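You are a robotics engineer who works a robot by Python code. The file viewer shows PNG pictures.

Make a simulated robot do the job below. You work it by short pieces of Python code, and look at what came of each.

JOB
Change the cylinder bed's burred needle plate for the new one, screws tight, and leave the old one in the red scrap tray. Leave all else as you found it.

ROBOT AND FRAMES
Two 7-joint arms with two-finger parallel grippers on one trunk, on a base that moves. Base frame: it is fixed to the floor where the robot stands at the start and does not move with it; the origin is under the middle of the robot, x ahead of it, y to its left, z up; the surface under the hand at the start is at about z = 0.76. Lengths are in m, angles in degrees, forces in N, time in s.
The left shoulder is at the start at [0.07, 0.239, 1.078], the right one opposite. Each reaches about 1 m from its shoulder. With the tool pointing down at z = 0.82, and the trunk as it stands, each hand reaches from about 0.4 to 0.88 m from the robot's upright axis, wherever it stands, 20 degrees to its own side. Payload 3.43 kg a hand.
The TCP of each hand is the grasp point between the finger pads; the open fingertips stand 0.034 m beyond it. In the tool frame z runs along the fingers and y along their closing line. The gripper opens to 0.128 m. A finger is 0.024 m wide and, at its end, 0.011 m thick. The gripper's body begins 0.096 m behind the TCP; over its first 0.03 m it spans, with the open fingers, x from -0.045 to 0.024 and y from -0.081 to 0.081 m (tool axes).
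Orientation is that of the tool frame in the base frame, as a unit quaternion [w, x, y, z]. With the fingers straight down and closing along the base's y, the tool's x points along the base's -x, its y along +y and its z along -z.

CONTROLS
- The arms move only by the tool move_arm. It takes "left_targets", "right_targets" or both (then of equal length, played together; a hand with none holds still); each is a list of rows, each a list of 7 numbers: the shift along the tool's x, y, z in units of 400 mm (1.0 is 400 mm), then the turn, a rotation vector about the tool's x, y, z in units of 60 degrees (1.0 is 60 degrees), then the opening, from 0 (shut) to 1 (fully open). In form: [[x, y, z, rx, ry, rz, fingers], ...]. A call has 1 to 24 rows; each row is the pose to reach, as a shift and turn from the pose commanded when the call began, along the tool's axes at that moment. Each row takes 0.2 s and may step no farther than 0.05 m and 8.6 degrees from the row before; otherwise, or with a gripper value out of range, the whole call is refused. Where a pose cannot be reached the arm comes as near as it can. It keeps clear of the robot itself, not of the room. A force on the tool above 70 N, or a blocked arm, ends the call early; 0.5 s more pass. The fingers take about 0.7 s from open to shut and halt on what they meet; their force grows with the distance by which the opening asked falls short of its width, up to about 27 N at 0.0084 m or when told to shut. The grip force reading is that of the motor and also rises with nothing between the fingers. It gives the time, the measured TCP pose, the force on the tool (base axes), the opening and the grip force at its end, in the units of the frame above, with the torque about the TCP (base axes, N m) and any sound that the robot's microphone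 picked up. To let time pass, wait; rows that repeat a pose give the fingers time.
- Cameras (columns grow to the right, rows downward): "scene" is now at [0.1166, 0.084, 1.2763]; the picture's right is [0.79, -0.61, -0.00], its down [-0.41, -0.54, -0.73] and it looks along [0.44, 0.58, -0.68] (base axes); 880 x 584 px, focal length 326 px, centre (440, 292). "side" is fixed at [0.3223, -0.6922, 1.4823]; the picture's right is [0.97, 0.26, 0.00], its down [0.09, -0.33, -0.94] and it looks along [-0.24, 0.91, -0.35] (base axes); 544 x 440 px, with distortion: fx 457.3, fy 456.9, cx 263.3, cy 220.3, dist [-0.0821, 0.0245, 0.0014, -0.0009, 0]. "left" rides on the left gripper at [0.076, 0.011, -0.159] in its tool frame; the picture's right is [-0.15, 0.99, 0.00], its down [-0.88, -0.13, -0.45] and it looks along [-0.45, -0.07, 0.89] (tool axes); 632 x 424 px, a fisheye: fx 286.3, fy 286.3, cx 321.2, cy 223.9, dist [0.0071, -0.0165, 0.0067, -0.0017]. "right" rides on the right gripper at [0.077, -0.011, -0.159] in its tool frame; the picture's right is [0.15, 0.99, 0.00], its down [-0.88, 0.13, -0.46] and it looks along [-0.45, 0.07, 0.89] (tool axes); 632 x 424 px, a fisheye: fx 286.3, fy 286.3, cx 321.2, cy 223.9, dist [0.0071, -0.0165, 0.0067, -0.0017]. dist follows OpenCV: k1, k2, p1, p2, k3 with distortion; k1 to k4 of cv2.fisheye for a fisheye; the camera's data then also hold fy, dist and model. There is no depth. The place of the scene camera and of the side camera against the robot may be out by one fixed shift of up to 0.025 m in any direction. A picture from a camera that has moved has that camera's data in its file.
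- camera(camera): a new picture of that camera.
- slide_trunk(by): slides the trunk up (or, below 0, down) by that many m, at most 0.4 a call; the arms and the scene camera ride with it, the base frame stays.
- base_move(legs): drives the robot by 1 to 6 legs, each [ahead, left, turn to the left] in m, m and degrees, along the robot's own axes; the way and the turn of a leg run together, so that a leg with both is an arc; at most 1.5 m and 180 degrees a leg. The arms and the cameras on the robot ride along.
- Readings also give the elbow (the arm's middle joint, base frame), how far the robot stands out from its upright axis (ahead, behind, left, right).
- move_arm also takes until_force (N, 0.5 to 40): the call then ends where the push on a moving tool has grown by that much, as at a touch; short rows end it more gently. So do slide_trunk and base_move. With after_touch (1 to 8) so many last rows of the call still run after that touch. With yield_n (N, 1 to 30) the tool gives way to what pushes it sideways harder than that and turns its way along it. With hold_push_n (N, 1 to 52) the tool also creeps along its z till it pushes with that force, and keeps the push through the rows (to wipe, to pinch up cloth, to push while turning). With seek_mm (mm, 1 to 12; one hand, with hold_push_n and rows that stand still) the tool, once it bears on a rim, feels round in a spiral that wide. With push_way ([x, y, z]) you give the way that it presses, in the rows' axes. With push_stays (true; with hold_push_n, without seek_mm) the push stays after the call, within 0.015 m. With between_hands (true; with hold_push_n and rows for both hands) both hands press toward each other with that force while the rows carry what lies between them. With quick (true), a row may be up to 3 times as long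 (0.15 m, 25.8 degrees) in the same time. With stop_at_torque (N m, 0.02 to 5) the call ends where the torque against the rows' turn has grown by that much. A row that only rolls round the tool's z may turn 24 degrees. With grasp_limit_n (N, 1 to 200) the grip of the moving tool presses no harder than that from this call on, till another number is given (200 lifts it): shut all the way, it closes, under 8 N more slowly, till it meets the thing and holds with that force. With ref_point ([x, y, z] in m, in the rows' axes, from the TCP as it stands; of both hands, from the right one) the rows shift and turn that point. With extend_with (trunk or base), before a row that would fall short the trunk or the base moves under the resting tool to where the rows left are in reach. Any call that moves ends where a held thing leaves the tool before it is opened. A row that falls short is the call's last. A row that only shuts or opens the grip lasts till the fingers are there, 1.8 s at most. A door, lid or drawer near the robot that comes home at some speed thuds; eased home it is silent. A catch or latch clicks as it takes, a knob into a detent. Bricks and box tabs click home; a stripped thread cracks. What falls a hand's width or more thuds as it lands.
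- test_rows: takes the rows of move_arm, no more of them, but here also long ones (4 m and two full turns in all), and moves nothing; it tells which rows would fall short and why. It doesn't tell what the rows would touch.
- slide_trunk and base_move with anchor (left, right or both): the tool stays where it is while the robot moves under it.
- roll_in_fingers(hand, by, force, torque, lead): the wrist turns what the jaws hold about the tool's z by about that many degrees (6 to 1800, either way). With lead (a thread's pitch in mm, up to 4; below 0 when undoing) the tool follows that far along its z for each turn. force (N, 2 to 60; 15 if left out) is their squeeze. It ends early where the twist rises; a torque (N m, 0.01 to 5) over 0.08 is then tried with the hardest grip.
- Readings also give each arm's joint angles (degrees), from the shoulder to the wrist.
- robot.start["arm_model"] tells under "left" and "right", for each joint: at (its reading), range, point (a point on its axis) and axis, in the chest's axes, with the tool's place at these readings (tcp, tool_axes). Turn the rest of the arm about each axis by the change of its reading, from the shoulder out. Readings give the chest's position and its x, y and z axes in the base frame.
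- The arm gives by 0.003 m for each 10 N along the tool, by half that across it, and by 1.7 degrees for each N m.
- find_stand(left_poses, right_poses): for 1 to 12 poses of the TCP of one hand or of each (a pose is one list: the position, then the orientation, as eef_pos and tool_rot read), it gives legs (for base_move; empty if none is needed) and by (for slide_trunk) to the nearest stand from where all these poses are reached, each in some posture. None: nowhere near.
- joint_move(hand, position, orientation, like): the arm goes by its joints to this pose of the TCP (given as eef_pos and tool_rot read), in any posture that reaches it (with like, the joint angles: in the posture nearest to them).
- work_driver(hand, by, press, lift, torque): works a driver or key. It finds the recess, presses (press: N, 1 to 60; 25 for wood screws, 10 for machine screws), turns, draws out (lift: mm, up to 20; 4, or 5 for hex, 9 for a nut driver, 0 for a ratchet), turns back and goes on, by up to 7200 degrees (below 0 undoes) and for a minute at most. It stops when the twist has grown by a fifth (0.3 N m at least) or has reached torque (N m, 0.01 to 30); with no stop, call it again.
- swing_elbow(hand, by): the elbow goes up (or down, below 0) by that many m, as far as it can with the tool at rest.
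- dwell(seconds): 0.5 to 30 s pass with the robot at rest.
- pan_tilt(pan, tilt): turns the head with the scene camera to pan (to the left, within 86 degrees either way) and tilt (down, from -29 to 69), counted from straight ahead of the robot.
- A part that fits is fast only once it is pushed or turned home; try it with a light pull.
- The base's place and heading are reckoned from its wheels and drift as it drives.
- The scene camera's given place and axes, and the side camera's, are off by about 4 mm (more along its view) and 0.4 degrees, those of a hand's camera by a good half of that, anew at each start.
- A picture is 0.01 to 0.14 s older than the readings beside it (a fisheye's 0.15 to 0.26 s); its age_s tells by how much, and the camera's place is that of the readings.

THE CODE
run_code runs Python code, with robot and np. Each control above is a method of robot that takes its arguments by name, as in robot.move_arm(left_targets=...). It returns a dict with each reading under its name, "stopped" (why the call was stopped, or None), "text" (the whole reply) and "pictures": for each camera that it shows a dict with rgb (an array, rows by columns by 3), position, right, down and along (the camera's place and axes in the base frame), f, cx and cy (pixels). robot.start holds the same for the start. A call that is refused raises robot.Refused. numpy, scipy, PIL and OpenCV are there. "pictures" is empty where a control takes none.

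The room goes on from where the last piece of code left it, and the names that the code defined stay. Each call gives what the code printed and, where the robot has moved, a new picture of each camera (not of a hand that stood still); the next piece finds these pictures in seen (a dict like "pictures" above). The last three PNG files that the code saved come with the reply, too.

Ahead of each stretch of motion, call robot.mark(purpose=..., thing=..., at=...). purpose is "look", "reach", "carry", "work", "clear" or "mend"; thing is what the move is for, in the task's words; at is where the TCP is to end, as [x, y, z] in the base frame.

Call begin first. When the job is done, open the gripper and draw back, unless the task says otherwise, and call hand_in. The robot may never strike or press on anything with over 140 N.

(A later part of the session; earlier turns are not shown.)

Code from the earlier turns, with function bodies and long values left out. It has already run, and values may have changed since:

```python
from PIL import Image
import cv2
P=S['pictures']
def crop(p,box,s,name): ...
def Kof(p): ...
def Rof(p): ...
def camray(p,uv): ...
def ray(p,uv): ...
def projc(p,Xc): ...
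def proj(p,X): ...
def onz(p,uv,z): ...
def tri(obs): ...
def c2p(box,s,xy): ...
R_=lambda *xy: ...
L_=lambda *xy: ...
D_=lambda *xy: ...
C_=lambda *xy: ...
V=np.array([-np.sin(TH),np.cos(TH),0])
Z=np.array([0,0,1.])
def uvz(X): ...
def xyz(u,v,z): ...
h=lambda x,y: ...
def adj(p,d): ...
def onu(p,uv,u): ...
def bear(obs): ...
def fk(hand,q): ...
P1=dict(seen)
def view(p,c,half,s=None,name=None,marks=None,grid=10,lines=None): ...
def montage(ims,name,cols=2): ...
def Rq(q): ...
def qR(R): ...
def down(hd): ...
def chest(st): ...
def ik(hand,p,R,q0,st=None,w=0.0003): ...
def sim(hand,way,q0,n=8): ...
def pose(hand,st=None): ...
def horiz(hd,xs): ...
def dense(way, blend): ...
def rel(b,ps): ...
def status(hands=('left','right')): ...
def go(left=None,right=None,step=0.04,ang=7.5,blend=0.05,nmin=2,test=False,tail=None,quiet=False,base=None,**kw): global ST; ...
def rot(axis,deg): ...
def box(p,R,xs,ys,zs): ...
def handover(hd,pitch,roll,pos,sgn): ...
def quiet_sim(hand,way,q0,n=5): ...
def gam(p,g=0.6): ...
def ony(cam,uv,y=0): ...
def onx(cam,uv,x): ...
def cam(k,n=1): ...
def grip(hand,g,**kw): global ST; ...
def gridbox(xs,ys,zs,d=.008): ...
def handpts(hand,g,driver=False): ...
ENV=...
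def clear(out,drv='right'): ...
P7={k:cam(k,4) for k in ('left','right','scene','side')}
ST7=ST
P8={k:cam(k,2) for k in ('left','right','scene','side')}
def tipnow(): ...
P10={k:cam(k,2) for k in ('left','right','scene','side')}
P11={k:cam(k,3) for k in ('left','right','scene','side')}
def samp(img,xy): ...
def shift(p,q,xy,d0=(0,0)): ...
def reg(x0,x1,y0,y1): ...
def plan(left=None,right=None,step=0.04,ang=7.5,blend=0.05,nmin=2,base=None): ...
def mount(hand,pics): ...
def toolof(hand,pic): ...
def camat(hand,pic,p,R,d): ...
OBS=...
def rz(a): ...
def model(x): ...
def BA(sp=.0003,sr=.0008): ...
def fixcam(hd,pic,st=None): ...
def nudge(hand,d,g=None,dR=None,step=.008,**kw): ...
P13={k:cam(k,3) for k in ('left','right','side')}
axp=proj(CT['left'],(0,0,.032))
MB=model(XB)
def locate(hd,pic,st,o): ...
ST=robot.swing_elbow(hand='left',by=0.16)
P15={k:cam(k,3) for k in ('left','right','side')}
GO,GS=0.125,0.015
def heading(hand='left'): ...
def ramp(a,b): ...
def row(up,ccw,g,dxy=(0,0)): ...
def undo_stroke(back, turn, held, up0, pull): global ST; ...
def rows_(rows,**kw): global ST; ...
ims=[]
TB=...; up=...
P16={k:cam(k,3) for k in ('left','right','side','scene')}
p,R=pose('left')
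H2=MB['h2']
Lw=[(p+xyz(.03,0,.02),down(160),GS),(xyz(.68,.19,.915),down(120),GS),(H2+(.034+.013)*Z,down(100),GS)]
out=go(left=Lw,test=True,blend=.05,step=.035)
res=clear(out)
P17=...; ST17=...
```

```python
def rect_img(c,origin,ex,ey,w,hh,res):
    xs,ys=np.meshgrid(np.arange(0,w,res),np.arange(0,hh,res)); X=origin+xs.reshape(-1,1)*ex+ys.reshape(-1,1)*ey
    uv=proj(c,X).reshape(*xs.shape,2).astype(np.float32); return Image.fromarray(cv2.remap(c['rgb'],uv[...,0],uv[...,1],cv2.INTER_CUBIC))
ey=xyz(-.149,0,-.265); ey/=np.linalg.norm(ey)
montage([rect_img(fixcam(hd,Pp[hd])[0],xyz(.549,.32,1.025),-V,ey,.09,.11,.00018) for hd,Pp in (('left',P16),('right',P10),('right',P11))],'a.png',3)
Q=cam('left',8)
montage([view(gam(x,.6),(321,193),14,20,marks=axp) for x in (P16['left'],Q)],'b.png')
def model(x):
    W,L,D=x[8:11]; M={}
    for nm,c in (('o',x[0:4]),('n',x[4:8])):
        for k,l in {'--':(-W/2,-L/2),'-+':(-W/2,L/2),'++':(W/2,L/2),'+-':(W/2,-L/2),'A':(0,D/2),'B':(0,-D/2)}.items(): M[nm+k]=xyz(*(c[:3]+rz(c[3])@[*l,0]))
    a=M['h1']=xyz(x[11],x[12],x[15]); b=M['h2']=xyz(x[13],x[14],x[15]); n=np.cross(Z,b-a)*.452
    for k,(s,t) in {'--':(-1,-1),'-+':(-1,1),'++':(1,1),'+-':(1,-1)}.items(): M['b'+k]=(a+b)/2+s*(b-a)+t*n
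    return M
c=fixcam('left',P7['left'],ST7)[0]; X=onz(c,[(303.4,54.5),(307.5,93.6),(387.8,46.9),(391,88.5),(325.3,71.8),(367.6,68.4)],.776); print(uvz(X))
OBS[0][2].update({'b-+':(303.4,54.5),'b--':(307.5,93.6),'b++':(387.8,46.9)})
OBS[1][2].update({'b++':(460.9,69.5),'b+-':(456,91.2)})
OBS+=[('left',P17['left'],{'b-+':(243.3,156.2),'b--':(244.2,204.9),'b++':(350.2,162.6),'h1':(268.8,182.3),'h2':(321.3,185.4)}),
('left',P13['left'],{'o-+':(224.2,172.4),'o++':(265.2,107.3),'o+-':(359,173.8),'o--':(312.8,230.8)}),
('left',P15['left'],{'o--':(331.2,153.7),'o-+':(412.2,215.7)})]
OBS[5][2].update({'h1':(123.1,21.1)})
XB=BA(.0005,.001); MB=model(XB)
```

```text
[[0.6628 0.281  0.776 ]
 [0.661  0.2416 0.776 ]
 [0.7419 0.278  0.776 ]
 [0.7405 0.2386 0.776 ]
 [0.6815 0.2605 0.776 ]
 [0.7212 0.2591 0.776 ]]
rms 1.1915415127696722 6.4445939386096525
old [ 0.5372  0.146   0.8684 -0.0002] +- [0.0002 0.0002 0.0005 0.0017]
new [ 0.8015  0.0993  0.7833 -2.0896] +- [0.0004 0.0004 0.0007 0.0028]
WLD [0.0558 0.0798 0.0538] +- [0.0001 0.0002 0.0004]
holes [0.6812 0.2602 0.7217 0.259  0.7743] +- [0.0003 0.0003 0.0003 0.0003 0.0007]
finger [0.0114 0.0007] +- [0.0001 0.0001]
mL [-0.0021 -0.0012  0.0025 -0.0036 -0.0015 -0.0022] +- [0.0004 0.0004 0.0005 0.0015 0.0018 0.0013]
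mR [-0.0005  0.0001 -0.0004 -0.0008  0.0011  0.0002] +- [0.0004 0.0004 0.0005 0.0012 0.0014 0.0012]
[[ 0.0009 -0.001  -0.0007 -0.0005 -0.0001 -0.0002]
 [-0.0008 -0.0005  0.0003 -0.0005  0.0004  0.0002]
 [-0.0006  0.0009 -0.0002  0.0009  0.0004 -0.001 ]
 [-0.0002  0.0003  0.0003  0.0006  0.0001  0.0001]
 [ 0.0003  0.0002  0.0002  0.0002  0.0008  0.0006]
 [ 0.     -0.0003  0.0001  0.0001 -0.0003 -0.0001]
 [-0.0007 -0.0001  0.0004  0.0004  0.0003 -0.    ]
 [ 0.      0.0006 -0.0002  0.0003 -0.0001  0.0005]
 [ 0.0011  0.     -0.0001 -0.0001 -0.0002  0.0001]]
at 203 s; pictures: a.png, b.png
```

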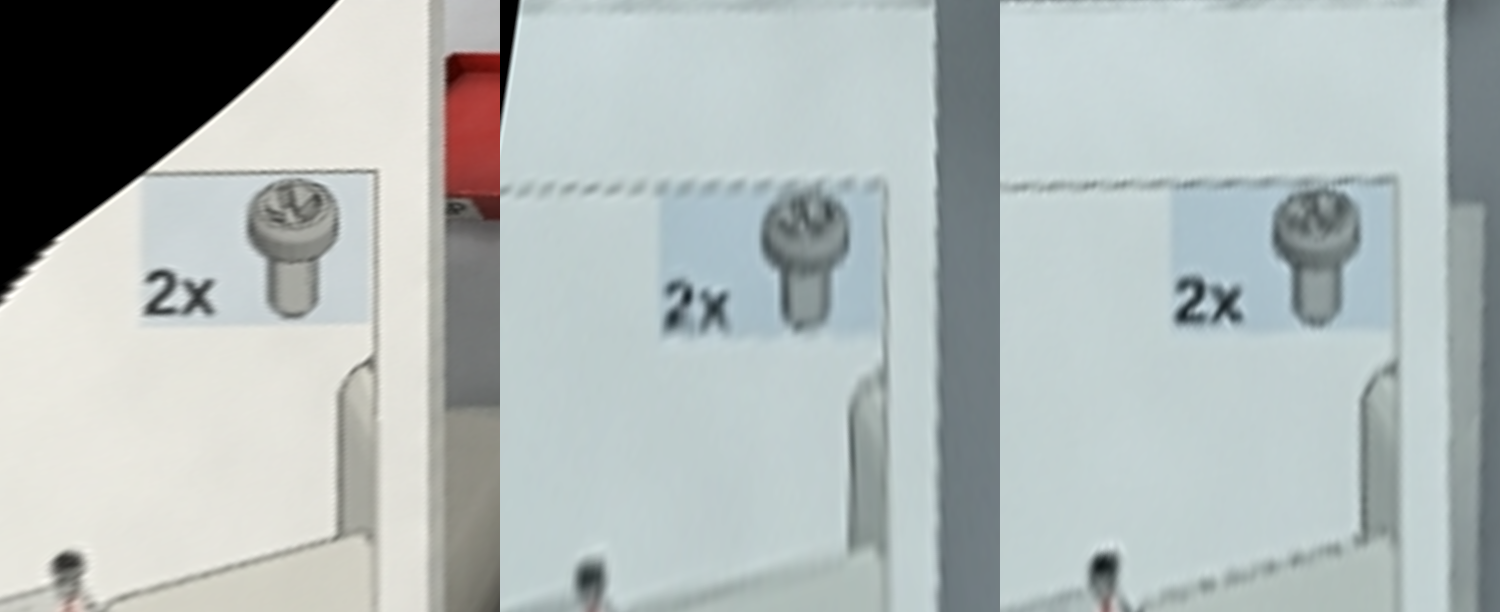

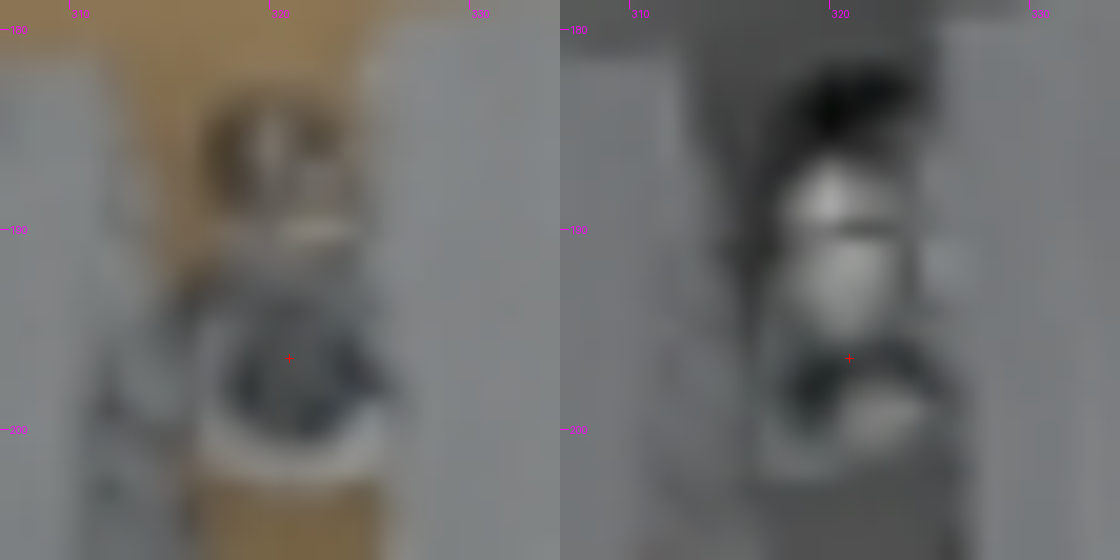

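```python
def model(x):
    W,L,D=x[8:11]; M={}
    for nm,c in (('o',x[0:4]),('n',x[4:8])):
        for k,l in {'--':(-W/2,-L/2),'-+':(-W/2,L/2),'++':(W/2,L/2),'+-':(W/2,-L/2),'A':(0,D/2),'B':(0,-D/2)}.items(): M[nm+k]=xyz(*(c[:3]+rz(c[3])@[*l,0]))
    a=M['h1']=xyz(x[11],x[12],x[15]); b=M['h2']=xyz(x[13],x[14],x[15]); n=np.cross(Z,b-a)*.497
    for k,(s,t) in {'--':(-1,-1),'-+':(-1,1),'++':(1,1),'+-':(1,-1)}.items(): M['b'+k]=(a+b)/2+s*(b-a)+t*n
    return M
XB=BA(.0005,.001); MB=model(XB); ZP=XB[2]
DM={'left':XB[18:24],'right':XB[24:30]}; CT={hd:camat(hd,P[hd],np.zeros(3),np.eye(3),DM[hd]) for hd in DM}
print(proj(CT['left'],[(0,0,z) for z in (.03,.032,.034,.04,.044)]),proj(CT['left'],[(.0023,0,.0438),(.00475,0,.034),(-.0046,0,.0318)]))
c,p,R=locate('left',P17['left'],ST17,OBS[6][2])
print('hole in tool',R.T@(MB['h2']-p), 'diam',np.linalg.norm(np.diff(onz(c,[(264.9,182.3),(272.8,182.3)],XB[15]),axis=0)))
```

```text
rms 0.7334003712033219 2.2410676404865626
old [ 0.5372  0.146   0.8684 -0.0001] +- [0.0002 0.0002 0.0005 0.0017]
new [ 0.8016  0.0992  0.783  -2.0894] +- [0.0004 0.0004 0.0007 0.0028]
WLD [0.0558 0.0798 0.0539] +- [0.0001 0.0002 0.0004]
holes [0.6814 0.2601 0.7212 0.2585 0.7748] +- [0.0003 0.0003 0.0003 0.0003 0.0007]
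finger [0.0115 0.0007] +- [0.0001 0.0001]
mL [-0.0018 -0.0012  0.0026 -0.0035 -0.0027 -0.0025] +- [0.0004 0.0004 0.0005 0.0015 0.0018 0.0013]
mR [-0.0004  0.0003 -0.0003 -0.0003  0.0008  0.0005] +- [0.0004 0.0004 0.0005 0.0012 0.0014 0.0012]
[[ 0.0008 -0.001  -0.0007 -0.0002 -0.0001 -0.0002]
 [-0.0007 -0.0004  0.0002 -0.0007  0.0003  0.0002]
 [-0.0006  0.0008 -0.0001  0.0008  0.0005 -0.0009]
 [-0.0002  0.0003  0.0003  0.0007  0.0001  0.0001]
 [ 0.0003  0.0002  0.0002  0.0002  0.0007  0.0004]
 [ 0.0001 -0.0004  0.0001  0.0002 -0.0003 -0.0001]
 [-0.0007 -0.0001  0.0004 -0.      0.0002  0.0001]
 [ 0.      0.0006 -0.0002  0.0003 -0.0001  0.0004]
 [ 0.0011  0.     -0.0001 -0.0001 -0.0002  0.    ]]
[[321.124  197.5085]
 [321.1158 196.4599]
 [321.1077 195.4303]
 [321.0843 192.45  ]
 [321.0694 190.5494]] [[320.6262 187.7941]
 [320.1463 189.2974]
 [322.0399 202.454 ]]
tips [0.7211 0.2556 0.788 ] corr [-0.0001 -0.0004  0.0002] rms 0.32
hole in tool [0.0027 0.0005 0.0472] diam 0.006113452403910813
at 203 s; pictures: none, as the robot has not moved
```

```python
rows_([row(-.0015,0,GS,(.0021,.0005))]*2)
Q=cam('left',4); STq=ST
def blob(pic,c0,r=7,dark=True):
    g=pic['rgb'].astype(float).mean(2); c0=np.array(c0,float)
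    for _ in range(4):
        ys,xs=np.mgrid[int(c0[1])-r-2:int(c0[1])+r+3,int(c0[0])-r-2:int(c0[0])+r+3]; d=np.hypot(xs-c0[0],ys-c0[1]); v=g[ys,xs]
        bg=np.median(v[(d>r-1)&(d<r+1.5)]); w=(bg-v if dark else v-bg)*(d<r-1); w=np.clip(w/w.max(),.15,.6)-.15
        c0=np.array([(w*xs).sum(),(w*ys).sum()])/w.sum()
    return c0
c=fixcam('left',Q,ST)[0]; b=blob(Q,proj(c,MB['h1'])); print(b,blob(P17['left'],(268.8,182.3)))
c,p,R=locate('left',Q,ST,{'h1':b}); print('hole in tool',R.T@(MB['h2']-p))
view(gam(Q,.5),(300,186),(65,40),9,'a.png',marks=proj(c,[MB[k] for k in ('h1','h2','b--','b-+','b++')]))
```

```text
tcp [0.7223 0.2595 0.8212] hd 100 w 0.008 gf 27.3 F [0.4 0.  0.8] T [-0.02, 0.01, -0.04] elb z 1.2391 None t 204.1 []
[266.9664 186.723 ] [268.702 182.394]
tips [0.7228 0.2589 0.7871] corr [-0.0003 -0.0001  0.0001] rms 0.13
hole in tool [-0.0002 -0.0016  0.0464]
a.png origin 235 146 scale 9
at 204 s; pictures: scene, left, side, a.png
```

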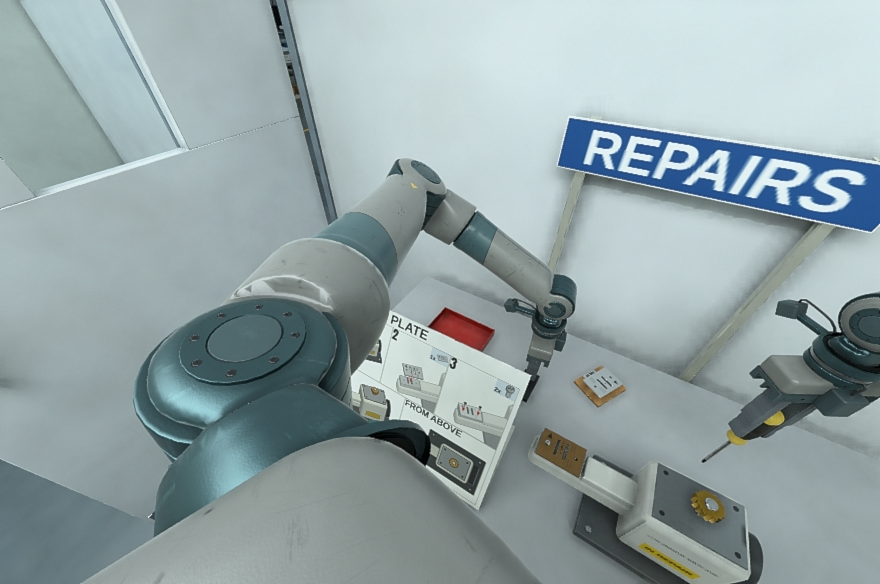

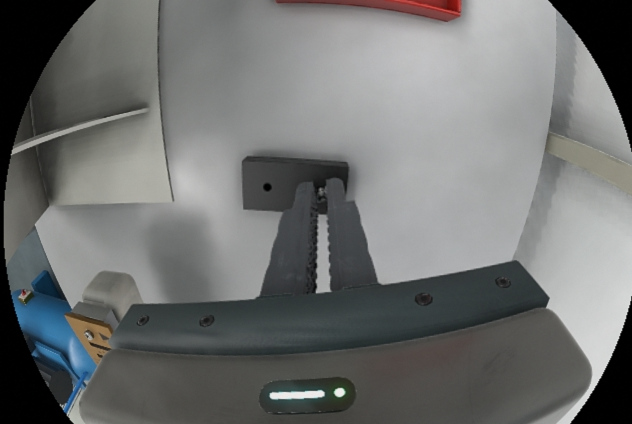

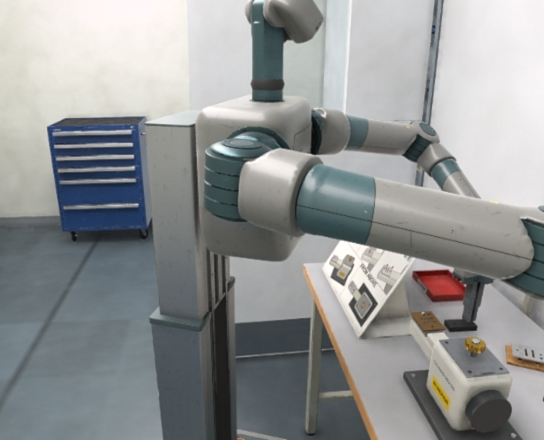

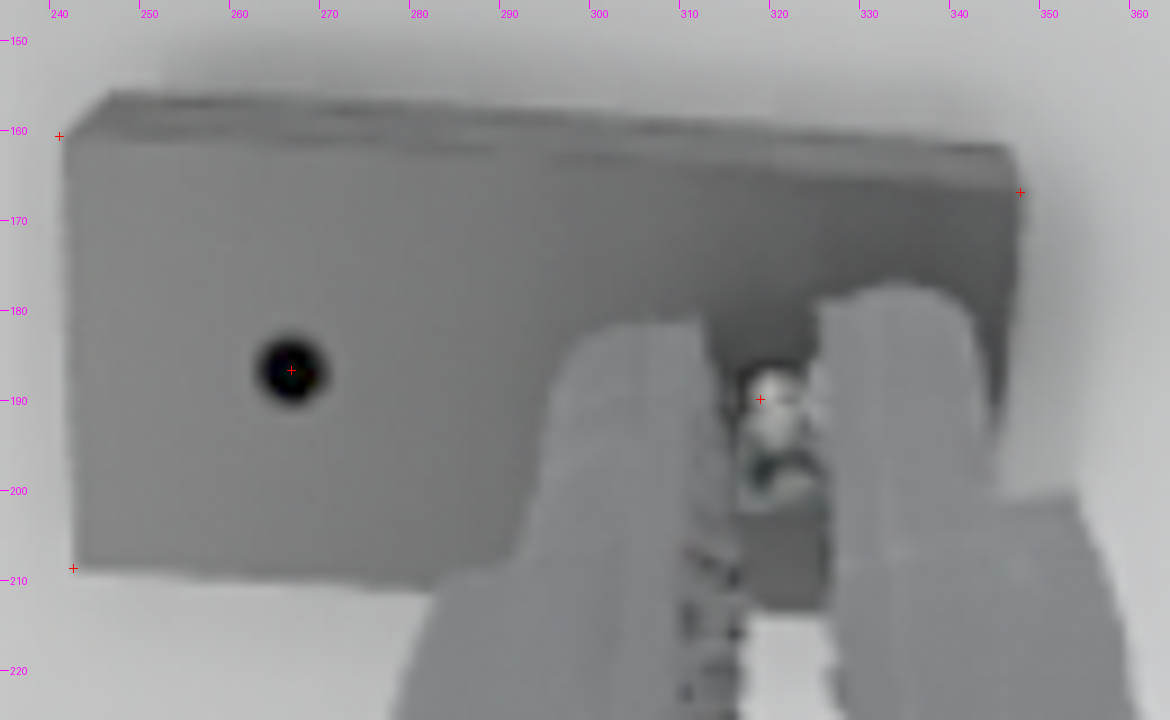

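```python
def look_block(target,ref,name='a.png'):
    Q=cam('left',3); c=fixcam('left',Q,ST)[0]; b=blob(Q,proj(c,MB[ref]))
    c,p,R=locate('left',Q,ST,{ref:b}); e=R.T@(MB[target]-p); print('hole in tool',e)
    view(gam(Q,.5),(305,188),(60,36),9,name,marks=proj(c,[MB[k] for k in ('h1','h2','b--','b-+','b++','b+-')])); return e
rows_([row(0,0,GS,(-.0009,-.0014))]*2); e=look_block('h2','h1')
```

```text
tcp [0.7219 0.2582 0.8204] hd 100 w 0.008 gf 26.7 F [-0.6  1.   0. ] T [0.01, -0.02, 0.02] elb z 1.236 None t 204.6 []
tips [0.7224 0.2589 0.7859] corr [ 0.0007  0.0003 -0.0002] rms 0.3
hole in tool [-0.0002 -0.0012  0.0451]
a.png origin 245 152 scale 9
at 205 s; pictures: scene, side, a.png
```

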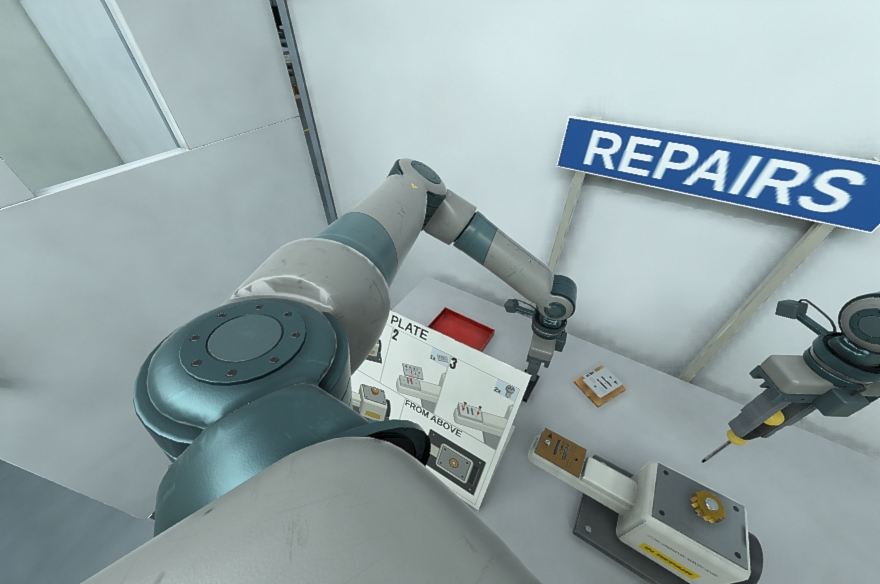

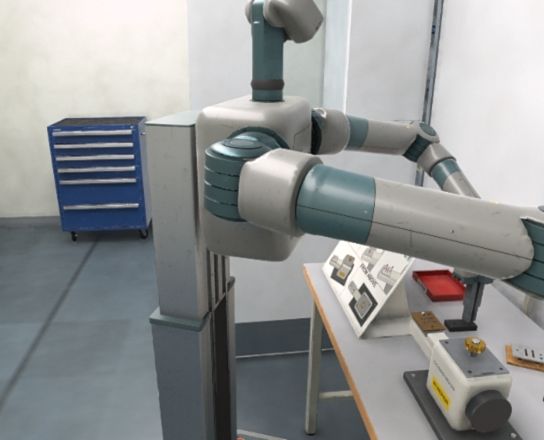

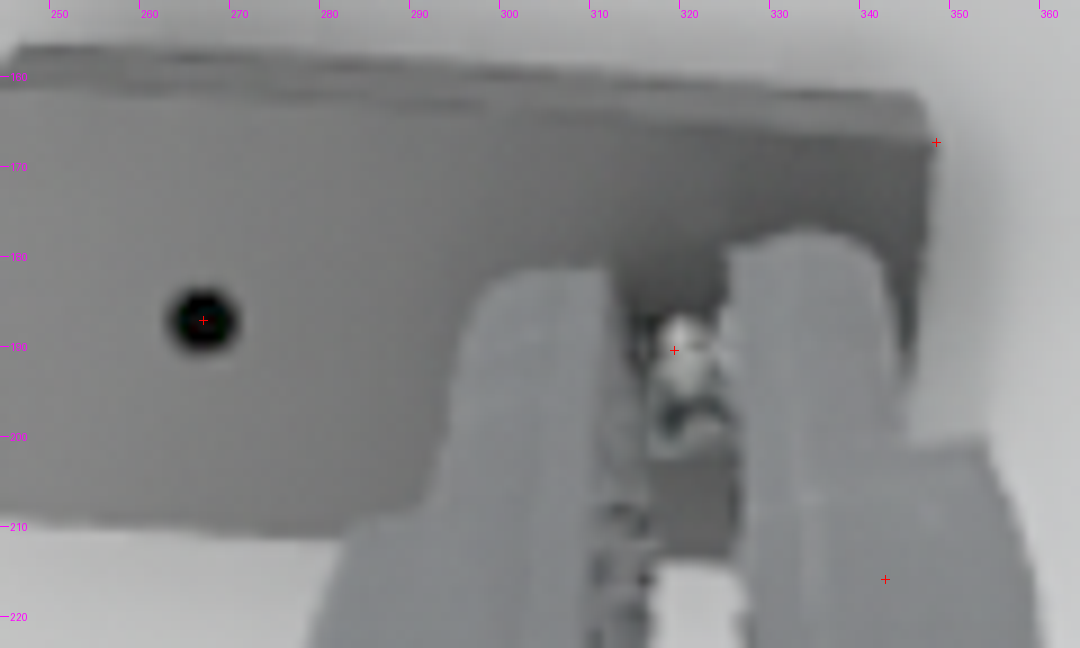

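```python
rows_([row(-.0006*i,0,GS,(-.0002,-.0004)) for i in range(1,9)],until_force=2.5); e=look_block('h2','h1')
```

```text
tcp [0.7227 0.2584 0.8189] hd 100 w 0.008 gf 26.8 F [ 0.1 -0.   0.3] T [-0.01, -0.01, -0.02] elb z 1.233 None t 206.3 []
tips [0.7215 0.2589 0.7844] corr [-0.0008  0.0007 -0.0001] rms 0.38
hole in tool [-0.0004 -0.0004  0.0436]
a.png origin 245 152 scale 9
at 206 s; pictures: scene, side, a.png
```

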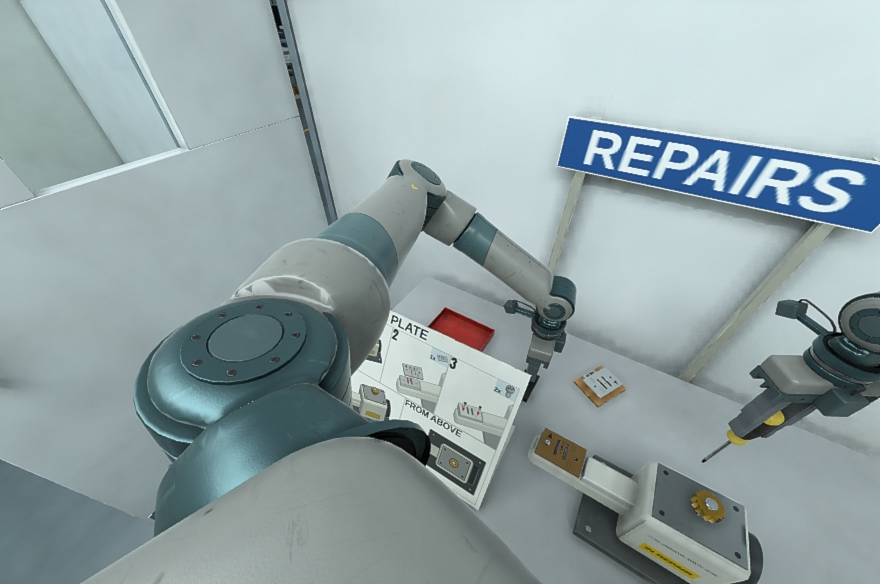

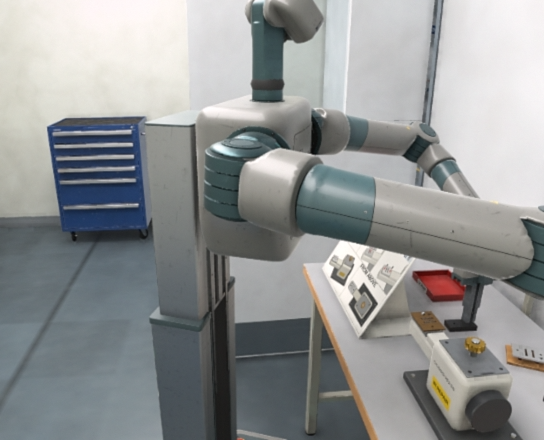

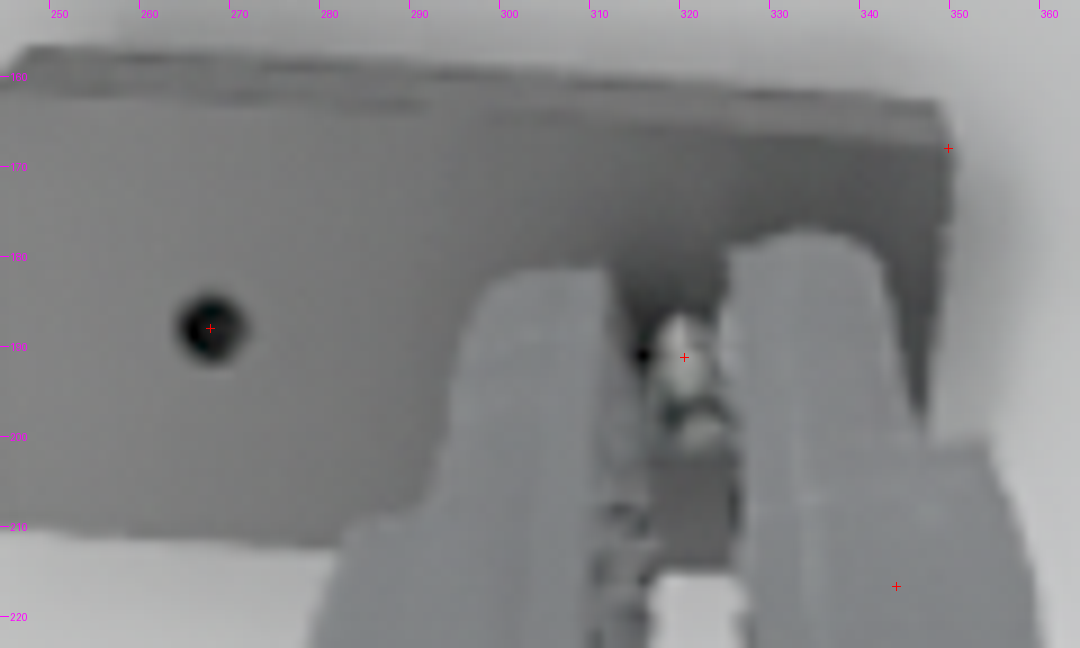

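```python
print(ST['text']); print(ST.keys())
```

```text
time: 206.3
left_eef_pos: [0.5821, 0.5002, 0.8189]
left_tool_rot: [0.0, 0.491, 0.871, -0.001]
left_force: [0.1, 0.0, 0.3]
left_wrist_torque: [-0.01, -0.01, -0.02]
left_width: 0.008
left_grip_force: 26.8
left_joint angles: [81.1, 47.4, -116.1, 99.7, 76.8, -59.1, -1.4]
left_elbow: [0.3953, 0.7236, 1.233]
right_eef_pos: [0.6801, 0.1534, 0.989]
right_tool_rot: [0.001, 0.903, 0.43, -0.004]
right_force: [0.5, 1.1, -1.3]
right_wrist_torque: [0.01, -0.02, -0.01]
right_width: 0.0294
right_grip_force: 26.9
right_joint angles: [85.8, 15.9, -94.2, 81.2, -93.1, 84.4, 14.5]
right_elbow: [0.5057, -0.1381, 1.2638]
left joints allow a turn about the tool's z of: [170.0, -180.0]
trunk travel left (down, up): [-0.777, 0.163]
robot x, y, heading: [0.0185, 0.187, -0.2]
stands out: [0.728, 0.299, 0.621, 0.396]
chest position: [0.0241, 0.1888, 1.2976]
chest axes: [[1.0, -0.0009, -0.0047], [0.0009, 1.0, -0.0011], [0.0047, 0.0011, 1.0]]
head pan, tilt: [52.6, 42.6]
dict_keys(['stopped', 'text', 'time', 'left_eef_pos', 'left_tool_rot', 'left_force', 'left_wrist_torque', 'left_width', 'left_grip_force', 'left_joint angles', 'left_elbow', 'right_eef_pos', 'right_tool_rot', 'right_force', 'right_wrist_torque', 'right_width', 'right_grip_force', 'right_joint angles', 'right_elbow', "left joints allow a turn about the tool's z of", 'trunk travel left (down, up)', 'robot x, y, heading', 'stands out', 'chest position', 'chest axes', 'head pan, tilt', 'pictures'])
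at 206 s; pictures: none, as the robot has not moved
```

```python
ST=robot.dwell(seconds=0.5); print(uvz(ST['left_eef_pos']),ST['left_force'],ST.get('left_mean force'),ST['left_joint angles']); e=look_block('h2','h1')
```

```text
[0.7227 0.2584 0.8189] [0.6, 0.4, 0.0] [0.37, 0.18, -0.41] [81.1, 47.4, -116.1, 99.7, 76.8, -59.1, -1.4]
tips [0.7215 0.2589 0.7844] corr [-0.0008  0.0007 -0.0001] rms 0.37
hole in tool [-0.0004 -0.0003  0.0437]
a.png origin 245 152 scale 9
at 207 s; pictures: scene, side, a.png
```

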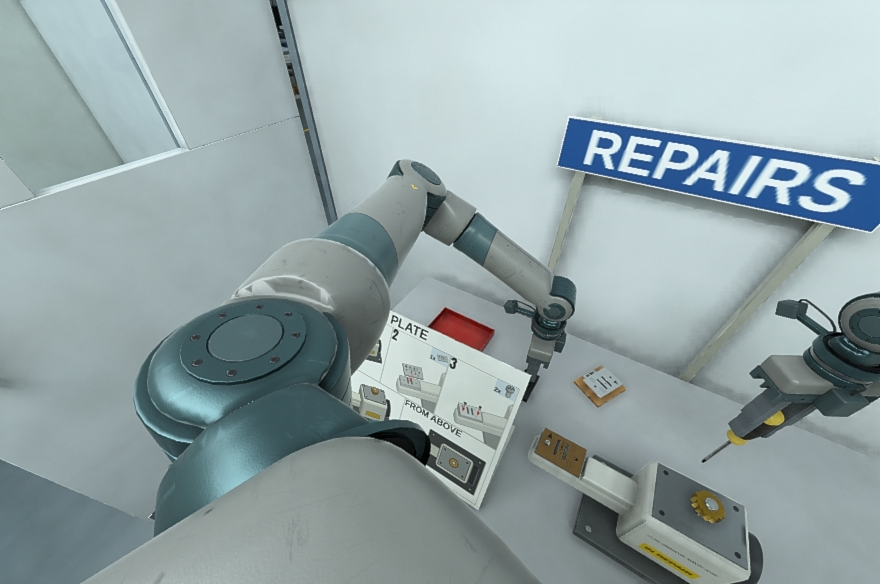

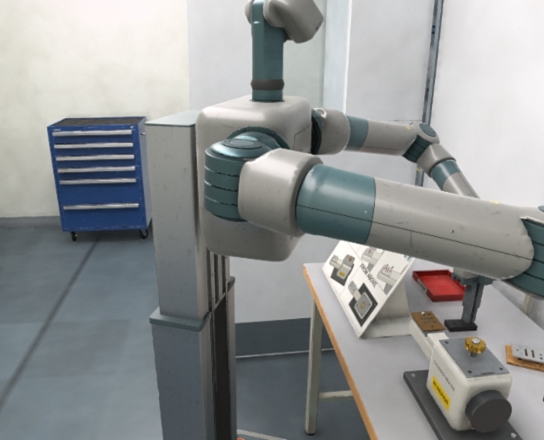

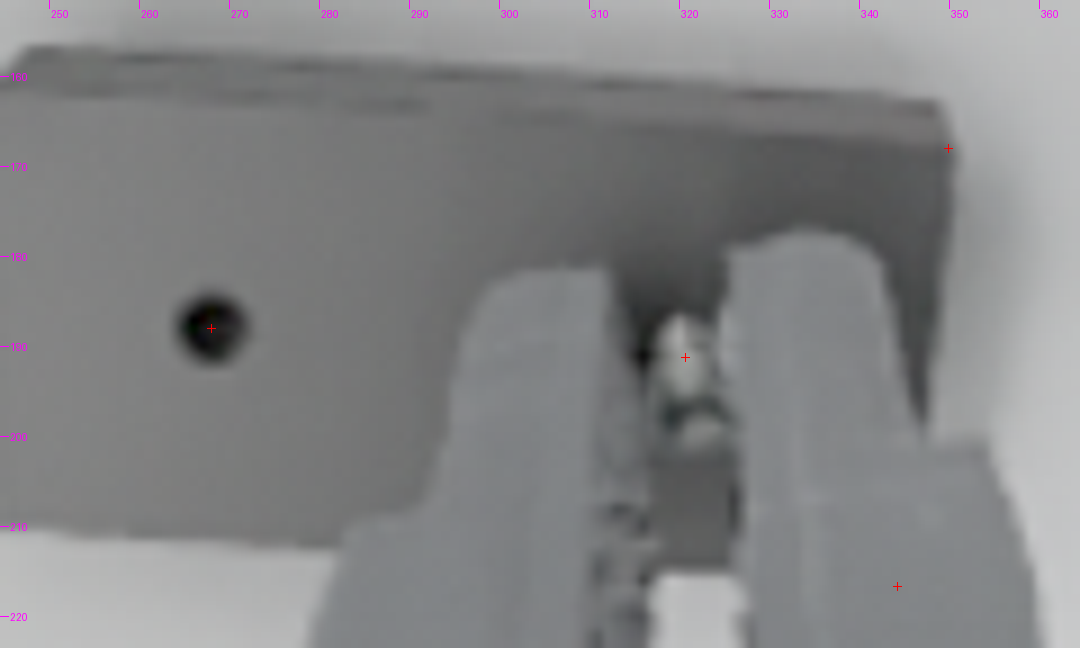

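```python
rows_([row(-.0008*i,0,GS,(-.0008,-.0001)) for i in range(0,10)],until_force=3); e=look_block('h2','h1')
```

```text
tcp [0.7222 0.2577 0.8101] hd 100 w 0.008 gf 26.7 F [ 0.5 -0.5  2.3] T [-0.03, 0.0, 0.0] elb z 1.2324 None t 209.3 []
tips [0.7216 0.2575 0.7763] corr [-0.0005 -0.      0.0001] rms 0.18
hole in tool [ 0.001  -0.0002  0.0355]
a.png origin 245 152 scale 9
at 209 s; pictures: scene, left, side, a.png
```

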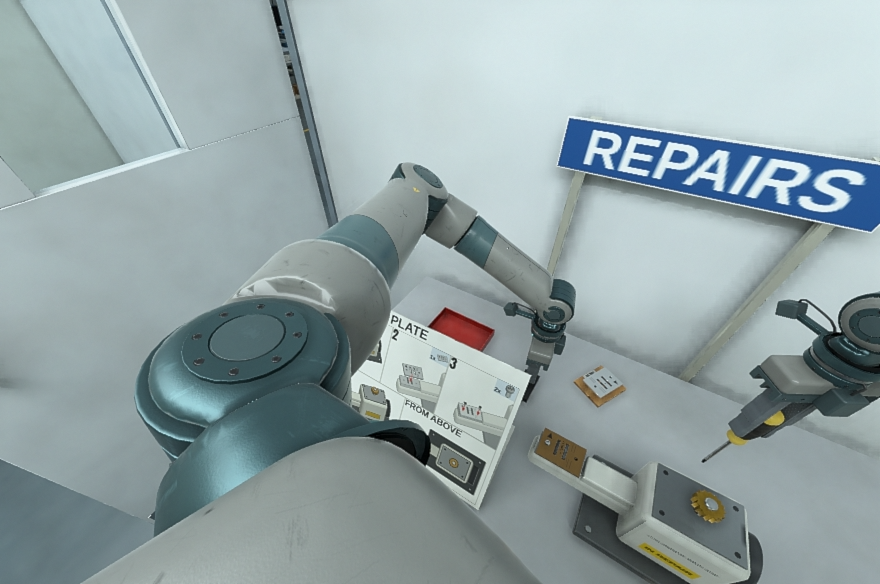

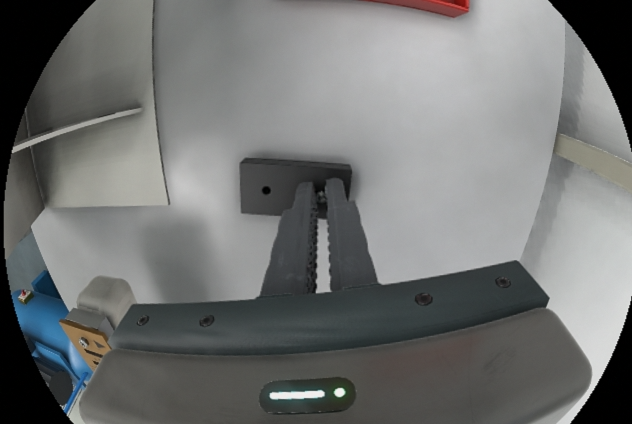

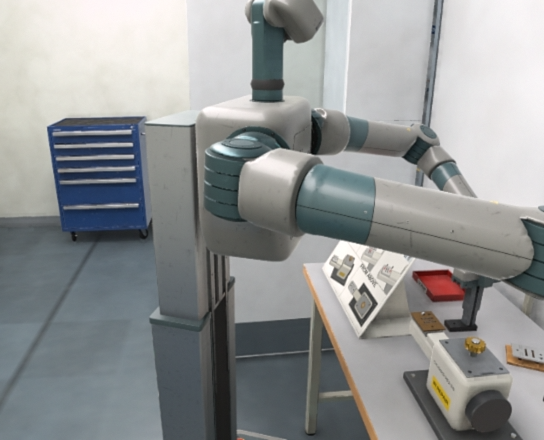

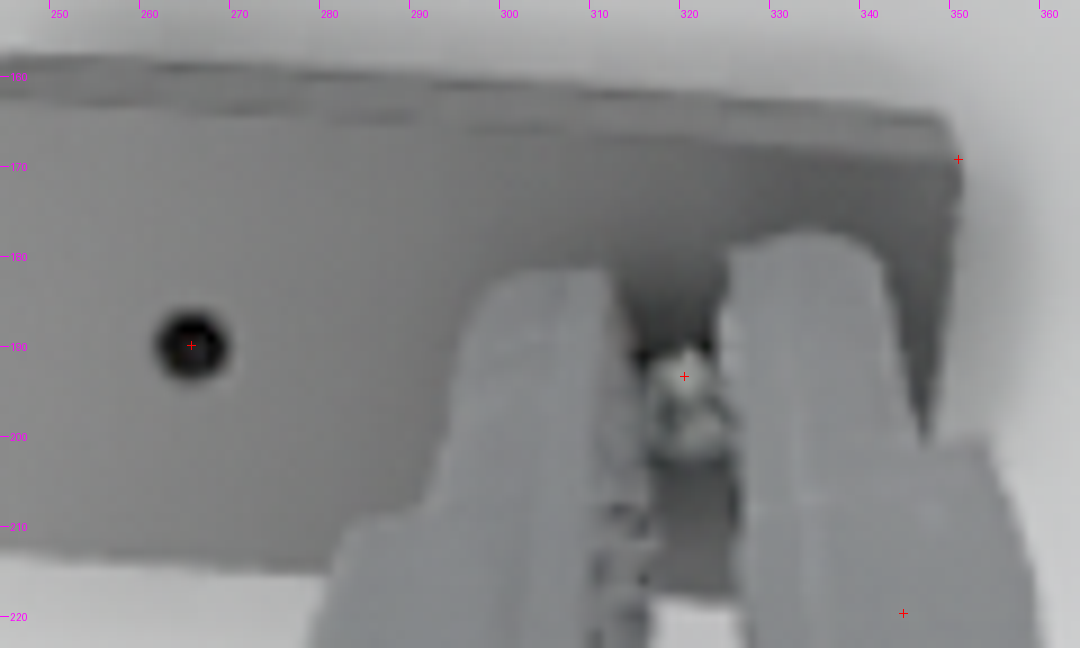

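```python
BLK2=pose('left')
robot.mark(purpose="clear",thing="needle plate screw",at=(BLK2[0]+.015*Z).tolist())
rows_([row(0,0,GO)])
Q=cam('left',3); view(gam(Q,.5),(321,192),(30,24),14,'a.png',marks=axp)
montage([view(P10['right'],(364,107),14,14),view(P11['right'],(404,154),14,14),view(P8['right'],(372,64),14,14),view(P16['left'],(609,256),14,14),view(P1['right'],(445,141),14,14),view(P1['left'],(190,152),14,14)],'b.png',3)
```

```text
tcp [0.7214 0.2573 0.8104] hd 100 w 0.016 gf 0.1 F [-0.1  0.1  0.6] T [0.02, 0.02, 0.01] elb z 1.2301 None t 209.9 []
a.png origin 291 168 scale 14
at 210 s; pictures: scene, left, side, a.png, b.png
```

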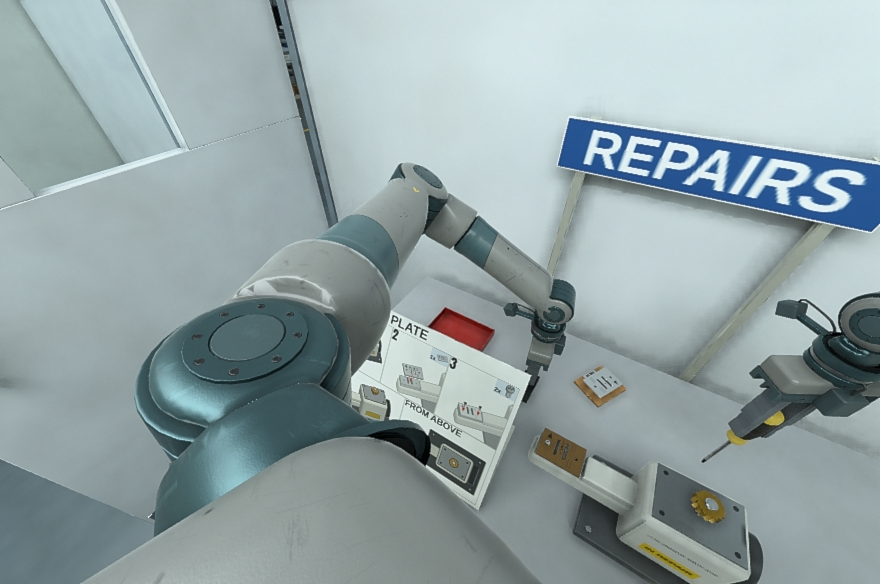

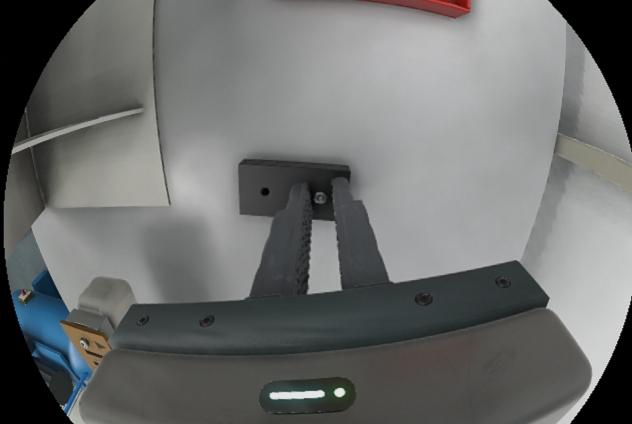

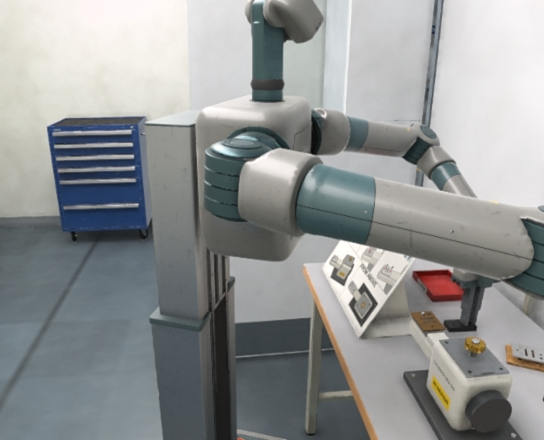

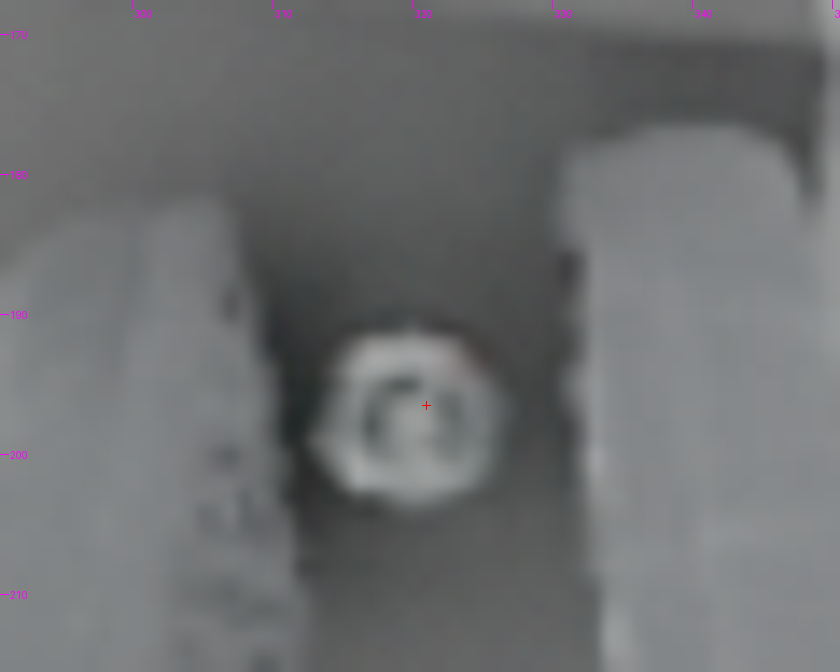

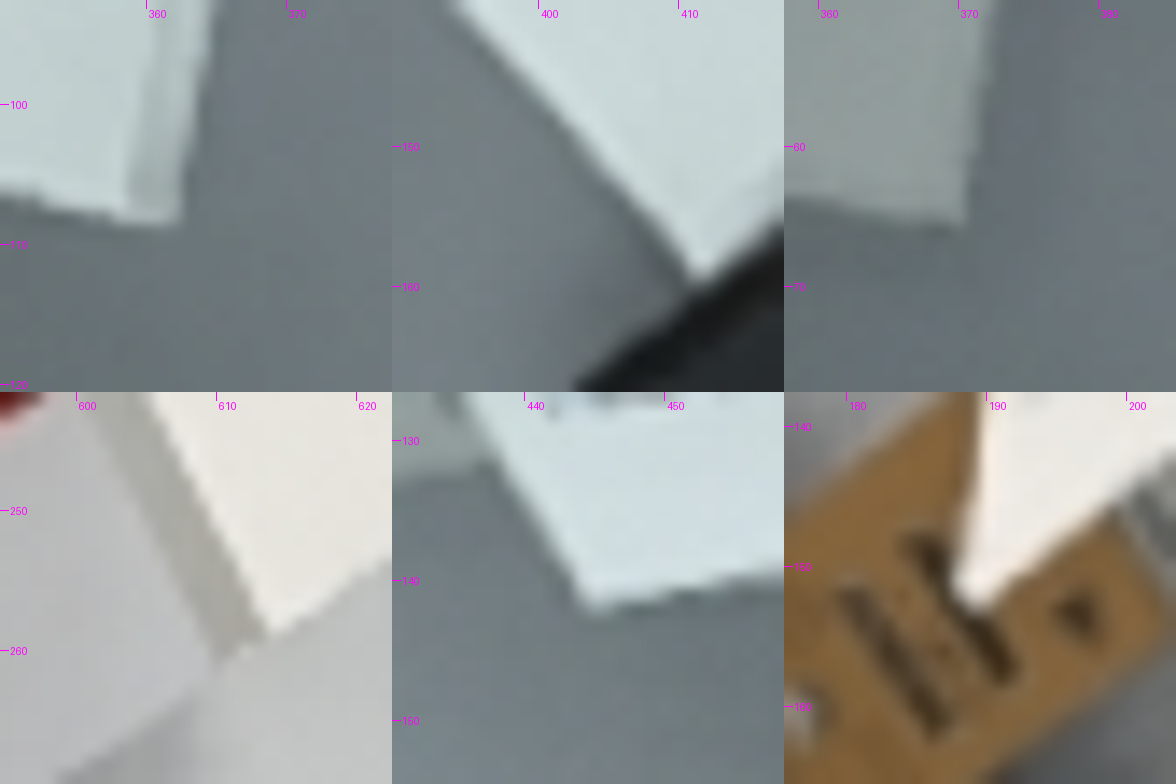

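```python
X,e=tri([(fixcam('right',P10['right'])[0],(362.3,108.8)),(fixcam('left',P16['left'])[0],(610.3,261)),(fixcam('right',P1['right'])[0],(444.5,142.5)),(fixcam('left',P1['left'])[0],(188.7,153.7))]); print(uvz(X),e)
HOLE_A=MB['oA']; HOLE_B=MB['oB']; print(uvz(HOLE_A),uvz(HOLE_B))
for hd in (30,40,50,90,125,134,140):
    W=HOLE_A+.035*Z+handpts('left',GO)@down(hd).T; print(hd,ENV['card'].query(W)[0].min().round(4))
p,R=pose('left')
Lw=[(p+.03*Z,R,GO),(xyz(.685,.17,.925),down(60),.15),(xyz(.56,.160,.925),down(42),.15),(HOLE_A+(.034+.009)*Z,down(41),.15)]
out=go(left=Lw,test=True,blend=.04,step=.035); res=clear(out); print(np.round(res['left-card'],3))
print(np.array([uvz(x[0]) for x in out['left']]))
```

```text
[0.5514 0.2403 1.0256] [array([0.4, 2.8]), array([-1.2,  2.9]), array([ 0.7, -0.8]), array([ 0.5, -0.6])]
[0.5372 0.173  0.8684] [0.5372 0.1191 0.8684]
30 0.0063
40 0.0158
50 0.024
90 0.0264
125 0.0242
134 0.0162
140 0.0098
12 rows; every row is in reach
{'left-card': (0.013, 9), 'left-machine': (0.125, 9), 'left-sign': (0.15, 0), 'hands': (0.135, 8)} hands [0.229 0.217 0.202 0.189 0.177 0.162 0.146 0.135 0.135 0.147 0.165 0.176]
[0.115 0.102 0.095 0.089 0.086 0.083 0.072 0.049 0.026 0.013 0.019 0.02 ]
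[[0.7214 0.2573 0.8255]
 [0.7166 0.2458 0.8498]
 [0.7102 0.2303 0.8665]
 [0.7037 0.2149 0.8815]
 [0.6973 0.1994 0.8965]
 [0.6886 0.1845 0.9108]
 [0.6704 0.1722 0.9216]
 [0.6387 0.1663 0.925 ]
 [0.6055 0.1636 0.925 ]
 [0.5723 0.1621 0.9239]
 [0.5475 0.1671 0.9175]
 [0.5372 0.173  0.9114]]
at 210 s; pictures: scene, side
```

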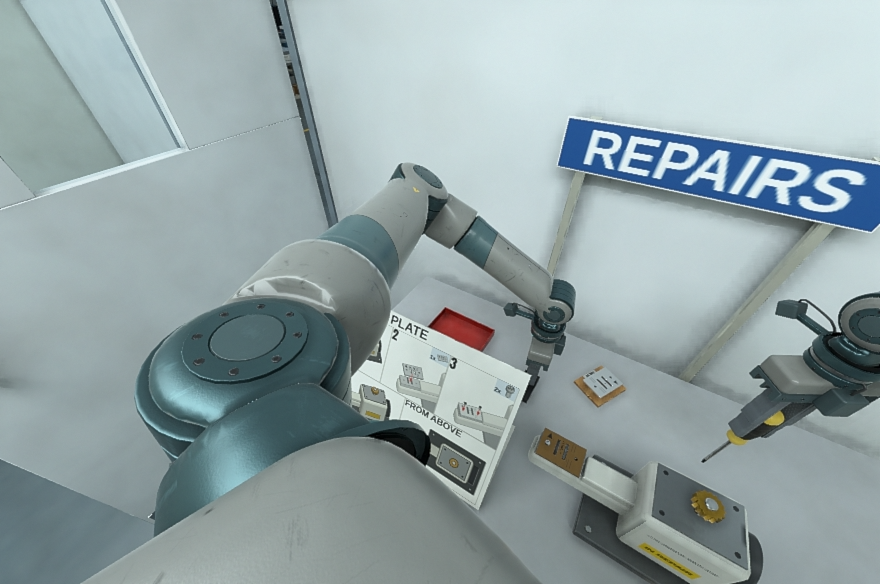

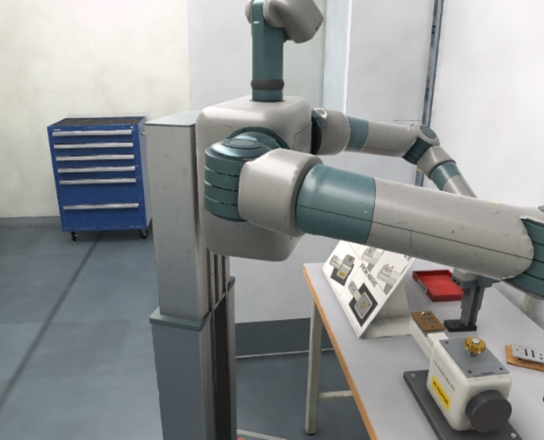

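```python
Lw=[(p+.03*Z,R,GO),(xyz(.68,.16,.925),down(80),.15),(xyz(.555,.15,.925),down(55),.15),(HOLE_A+(.034+.009)*Z,down(41),.15)]
res=clear(plan(left=Lw,blend=.04,step=.035)[0])
if min(res['left-card'])>.017:
    robot.mark(purpose="reach",thing="needle plate screw",at=(HOLE_A+.035*Z).tolist())
    _=go(left=Lw,blend=.04,step=.035)
    P18={k:cam(k,3) for k in ('left','scene')}; ST18=ST; c=fixcam('left',P18['left'],ST)[0]
    view(gam(P18['left'],.8),(345,205),(72,62),7,'a.png',marks=proj(c,[MB[k] for k in ('o--','o-+','o++','o+-','oB')]+[HOLE_A+.003*Z]))
    view(P18['scene'],(550,400),(50,60),8,'b.png')
```

```text
{'left-card': (0.02, 11), 'left-machine': (0.118, 8), 'left-sign': (0.15, 0), 'hands': (0.134, 7)} hands [0.229 0.216 0.195 0.175 0.154 0.138 0.135 0.134 0.142 0.157 0.17  0.176]
left uvz [0.5357 0.1751 0.9089] z [ 0.0089 -0.0045 -0.9999] xhead 40.8 w 0.019 gf 0.0 F [ 0.4 -0.9  0.5] T [-0.01, 0.0, 0.04] 
   q [89.9, 37.7, -118.9, 132.2, 68.9, -69.2, -19.6] elbow [0.653  0.464  1.2809]
t 212.8 stopped None chest [0.0252, 0.1889, 1.2953]
>> left joints allow a turn about the tool's z of: [160.0, -200.0]
a.png origin 273 143 scale 7
b.png origin 500 340 scale 8
at 213 s; pictures: scene, left, side, a.png, b.png
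```

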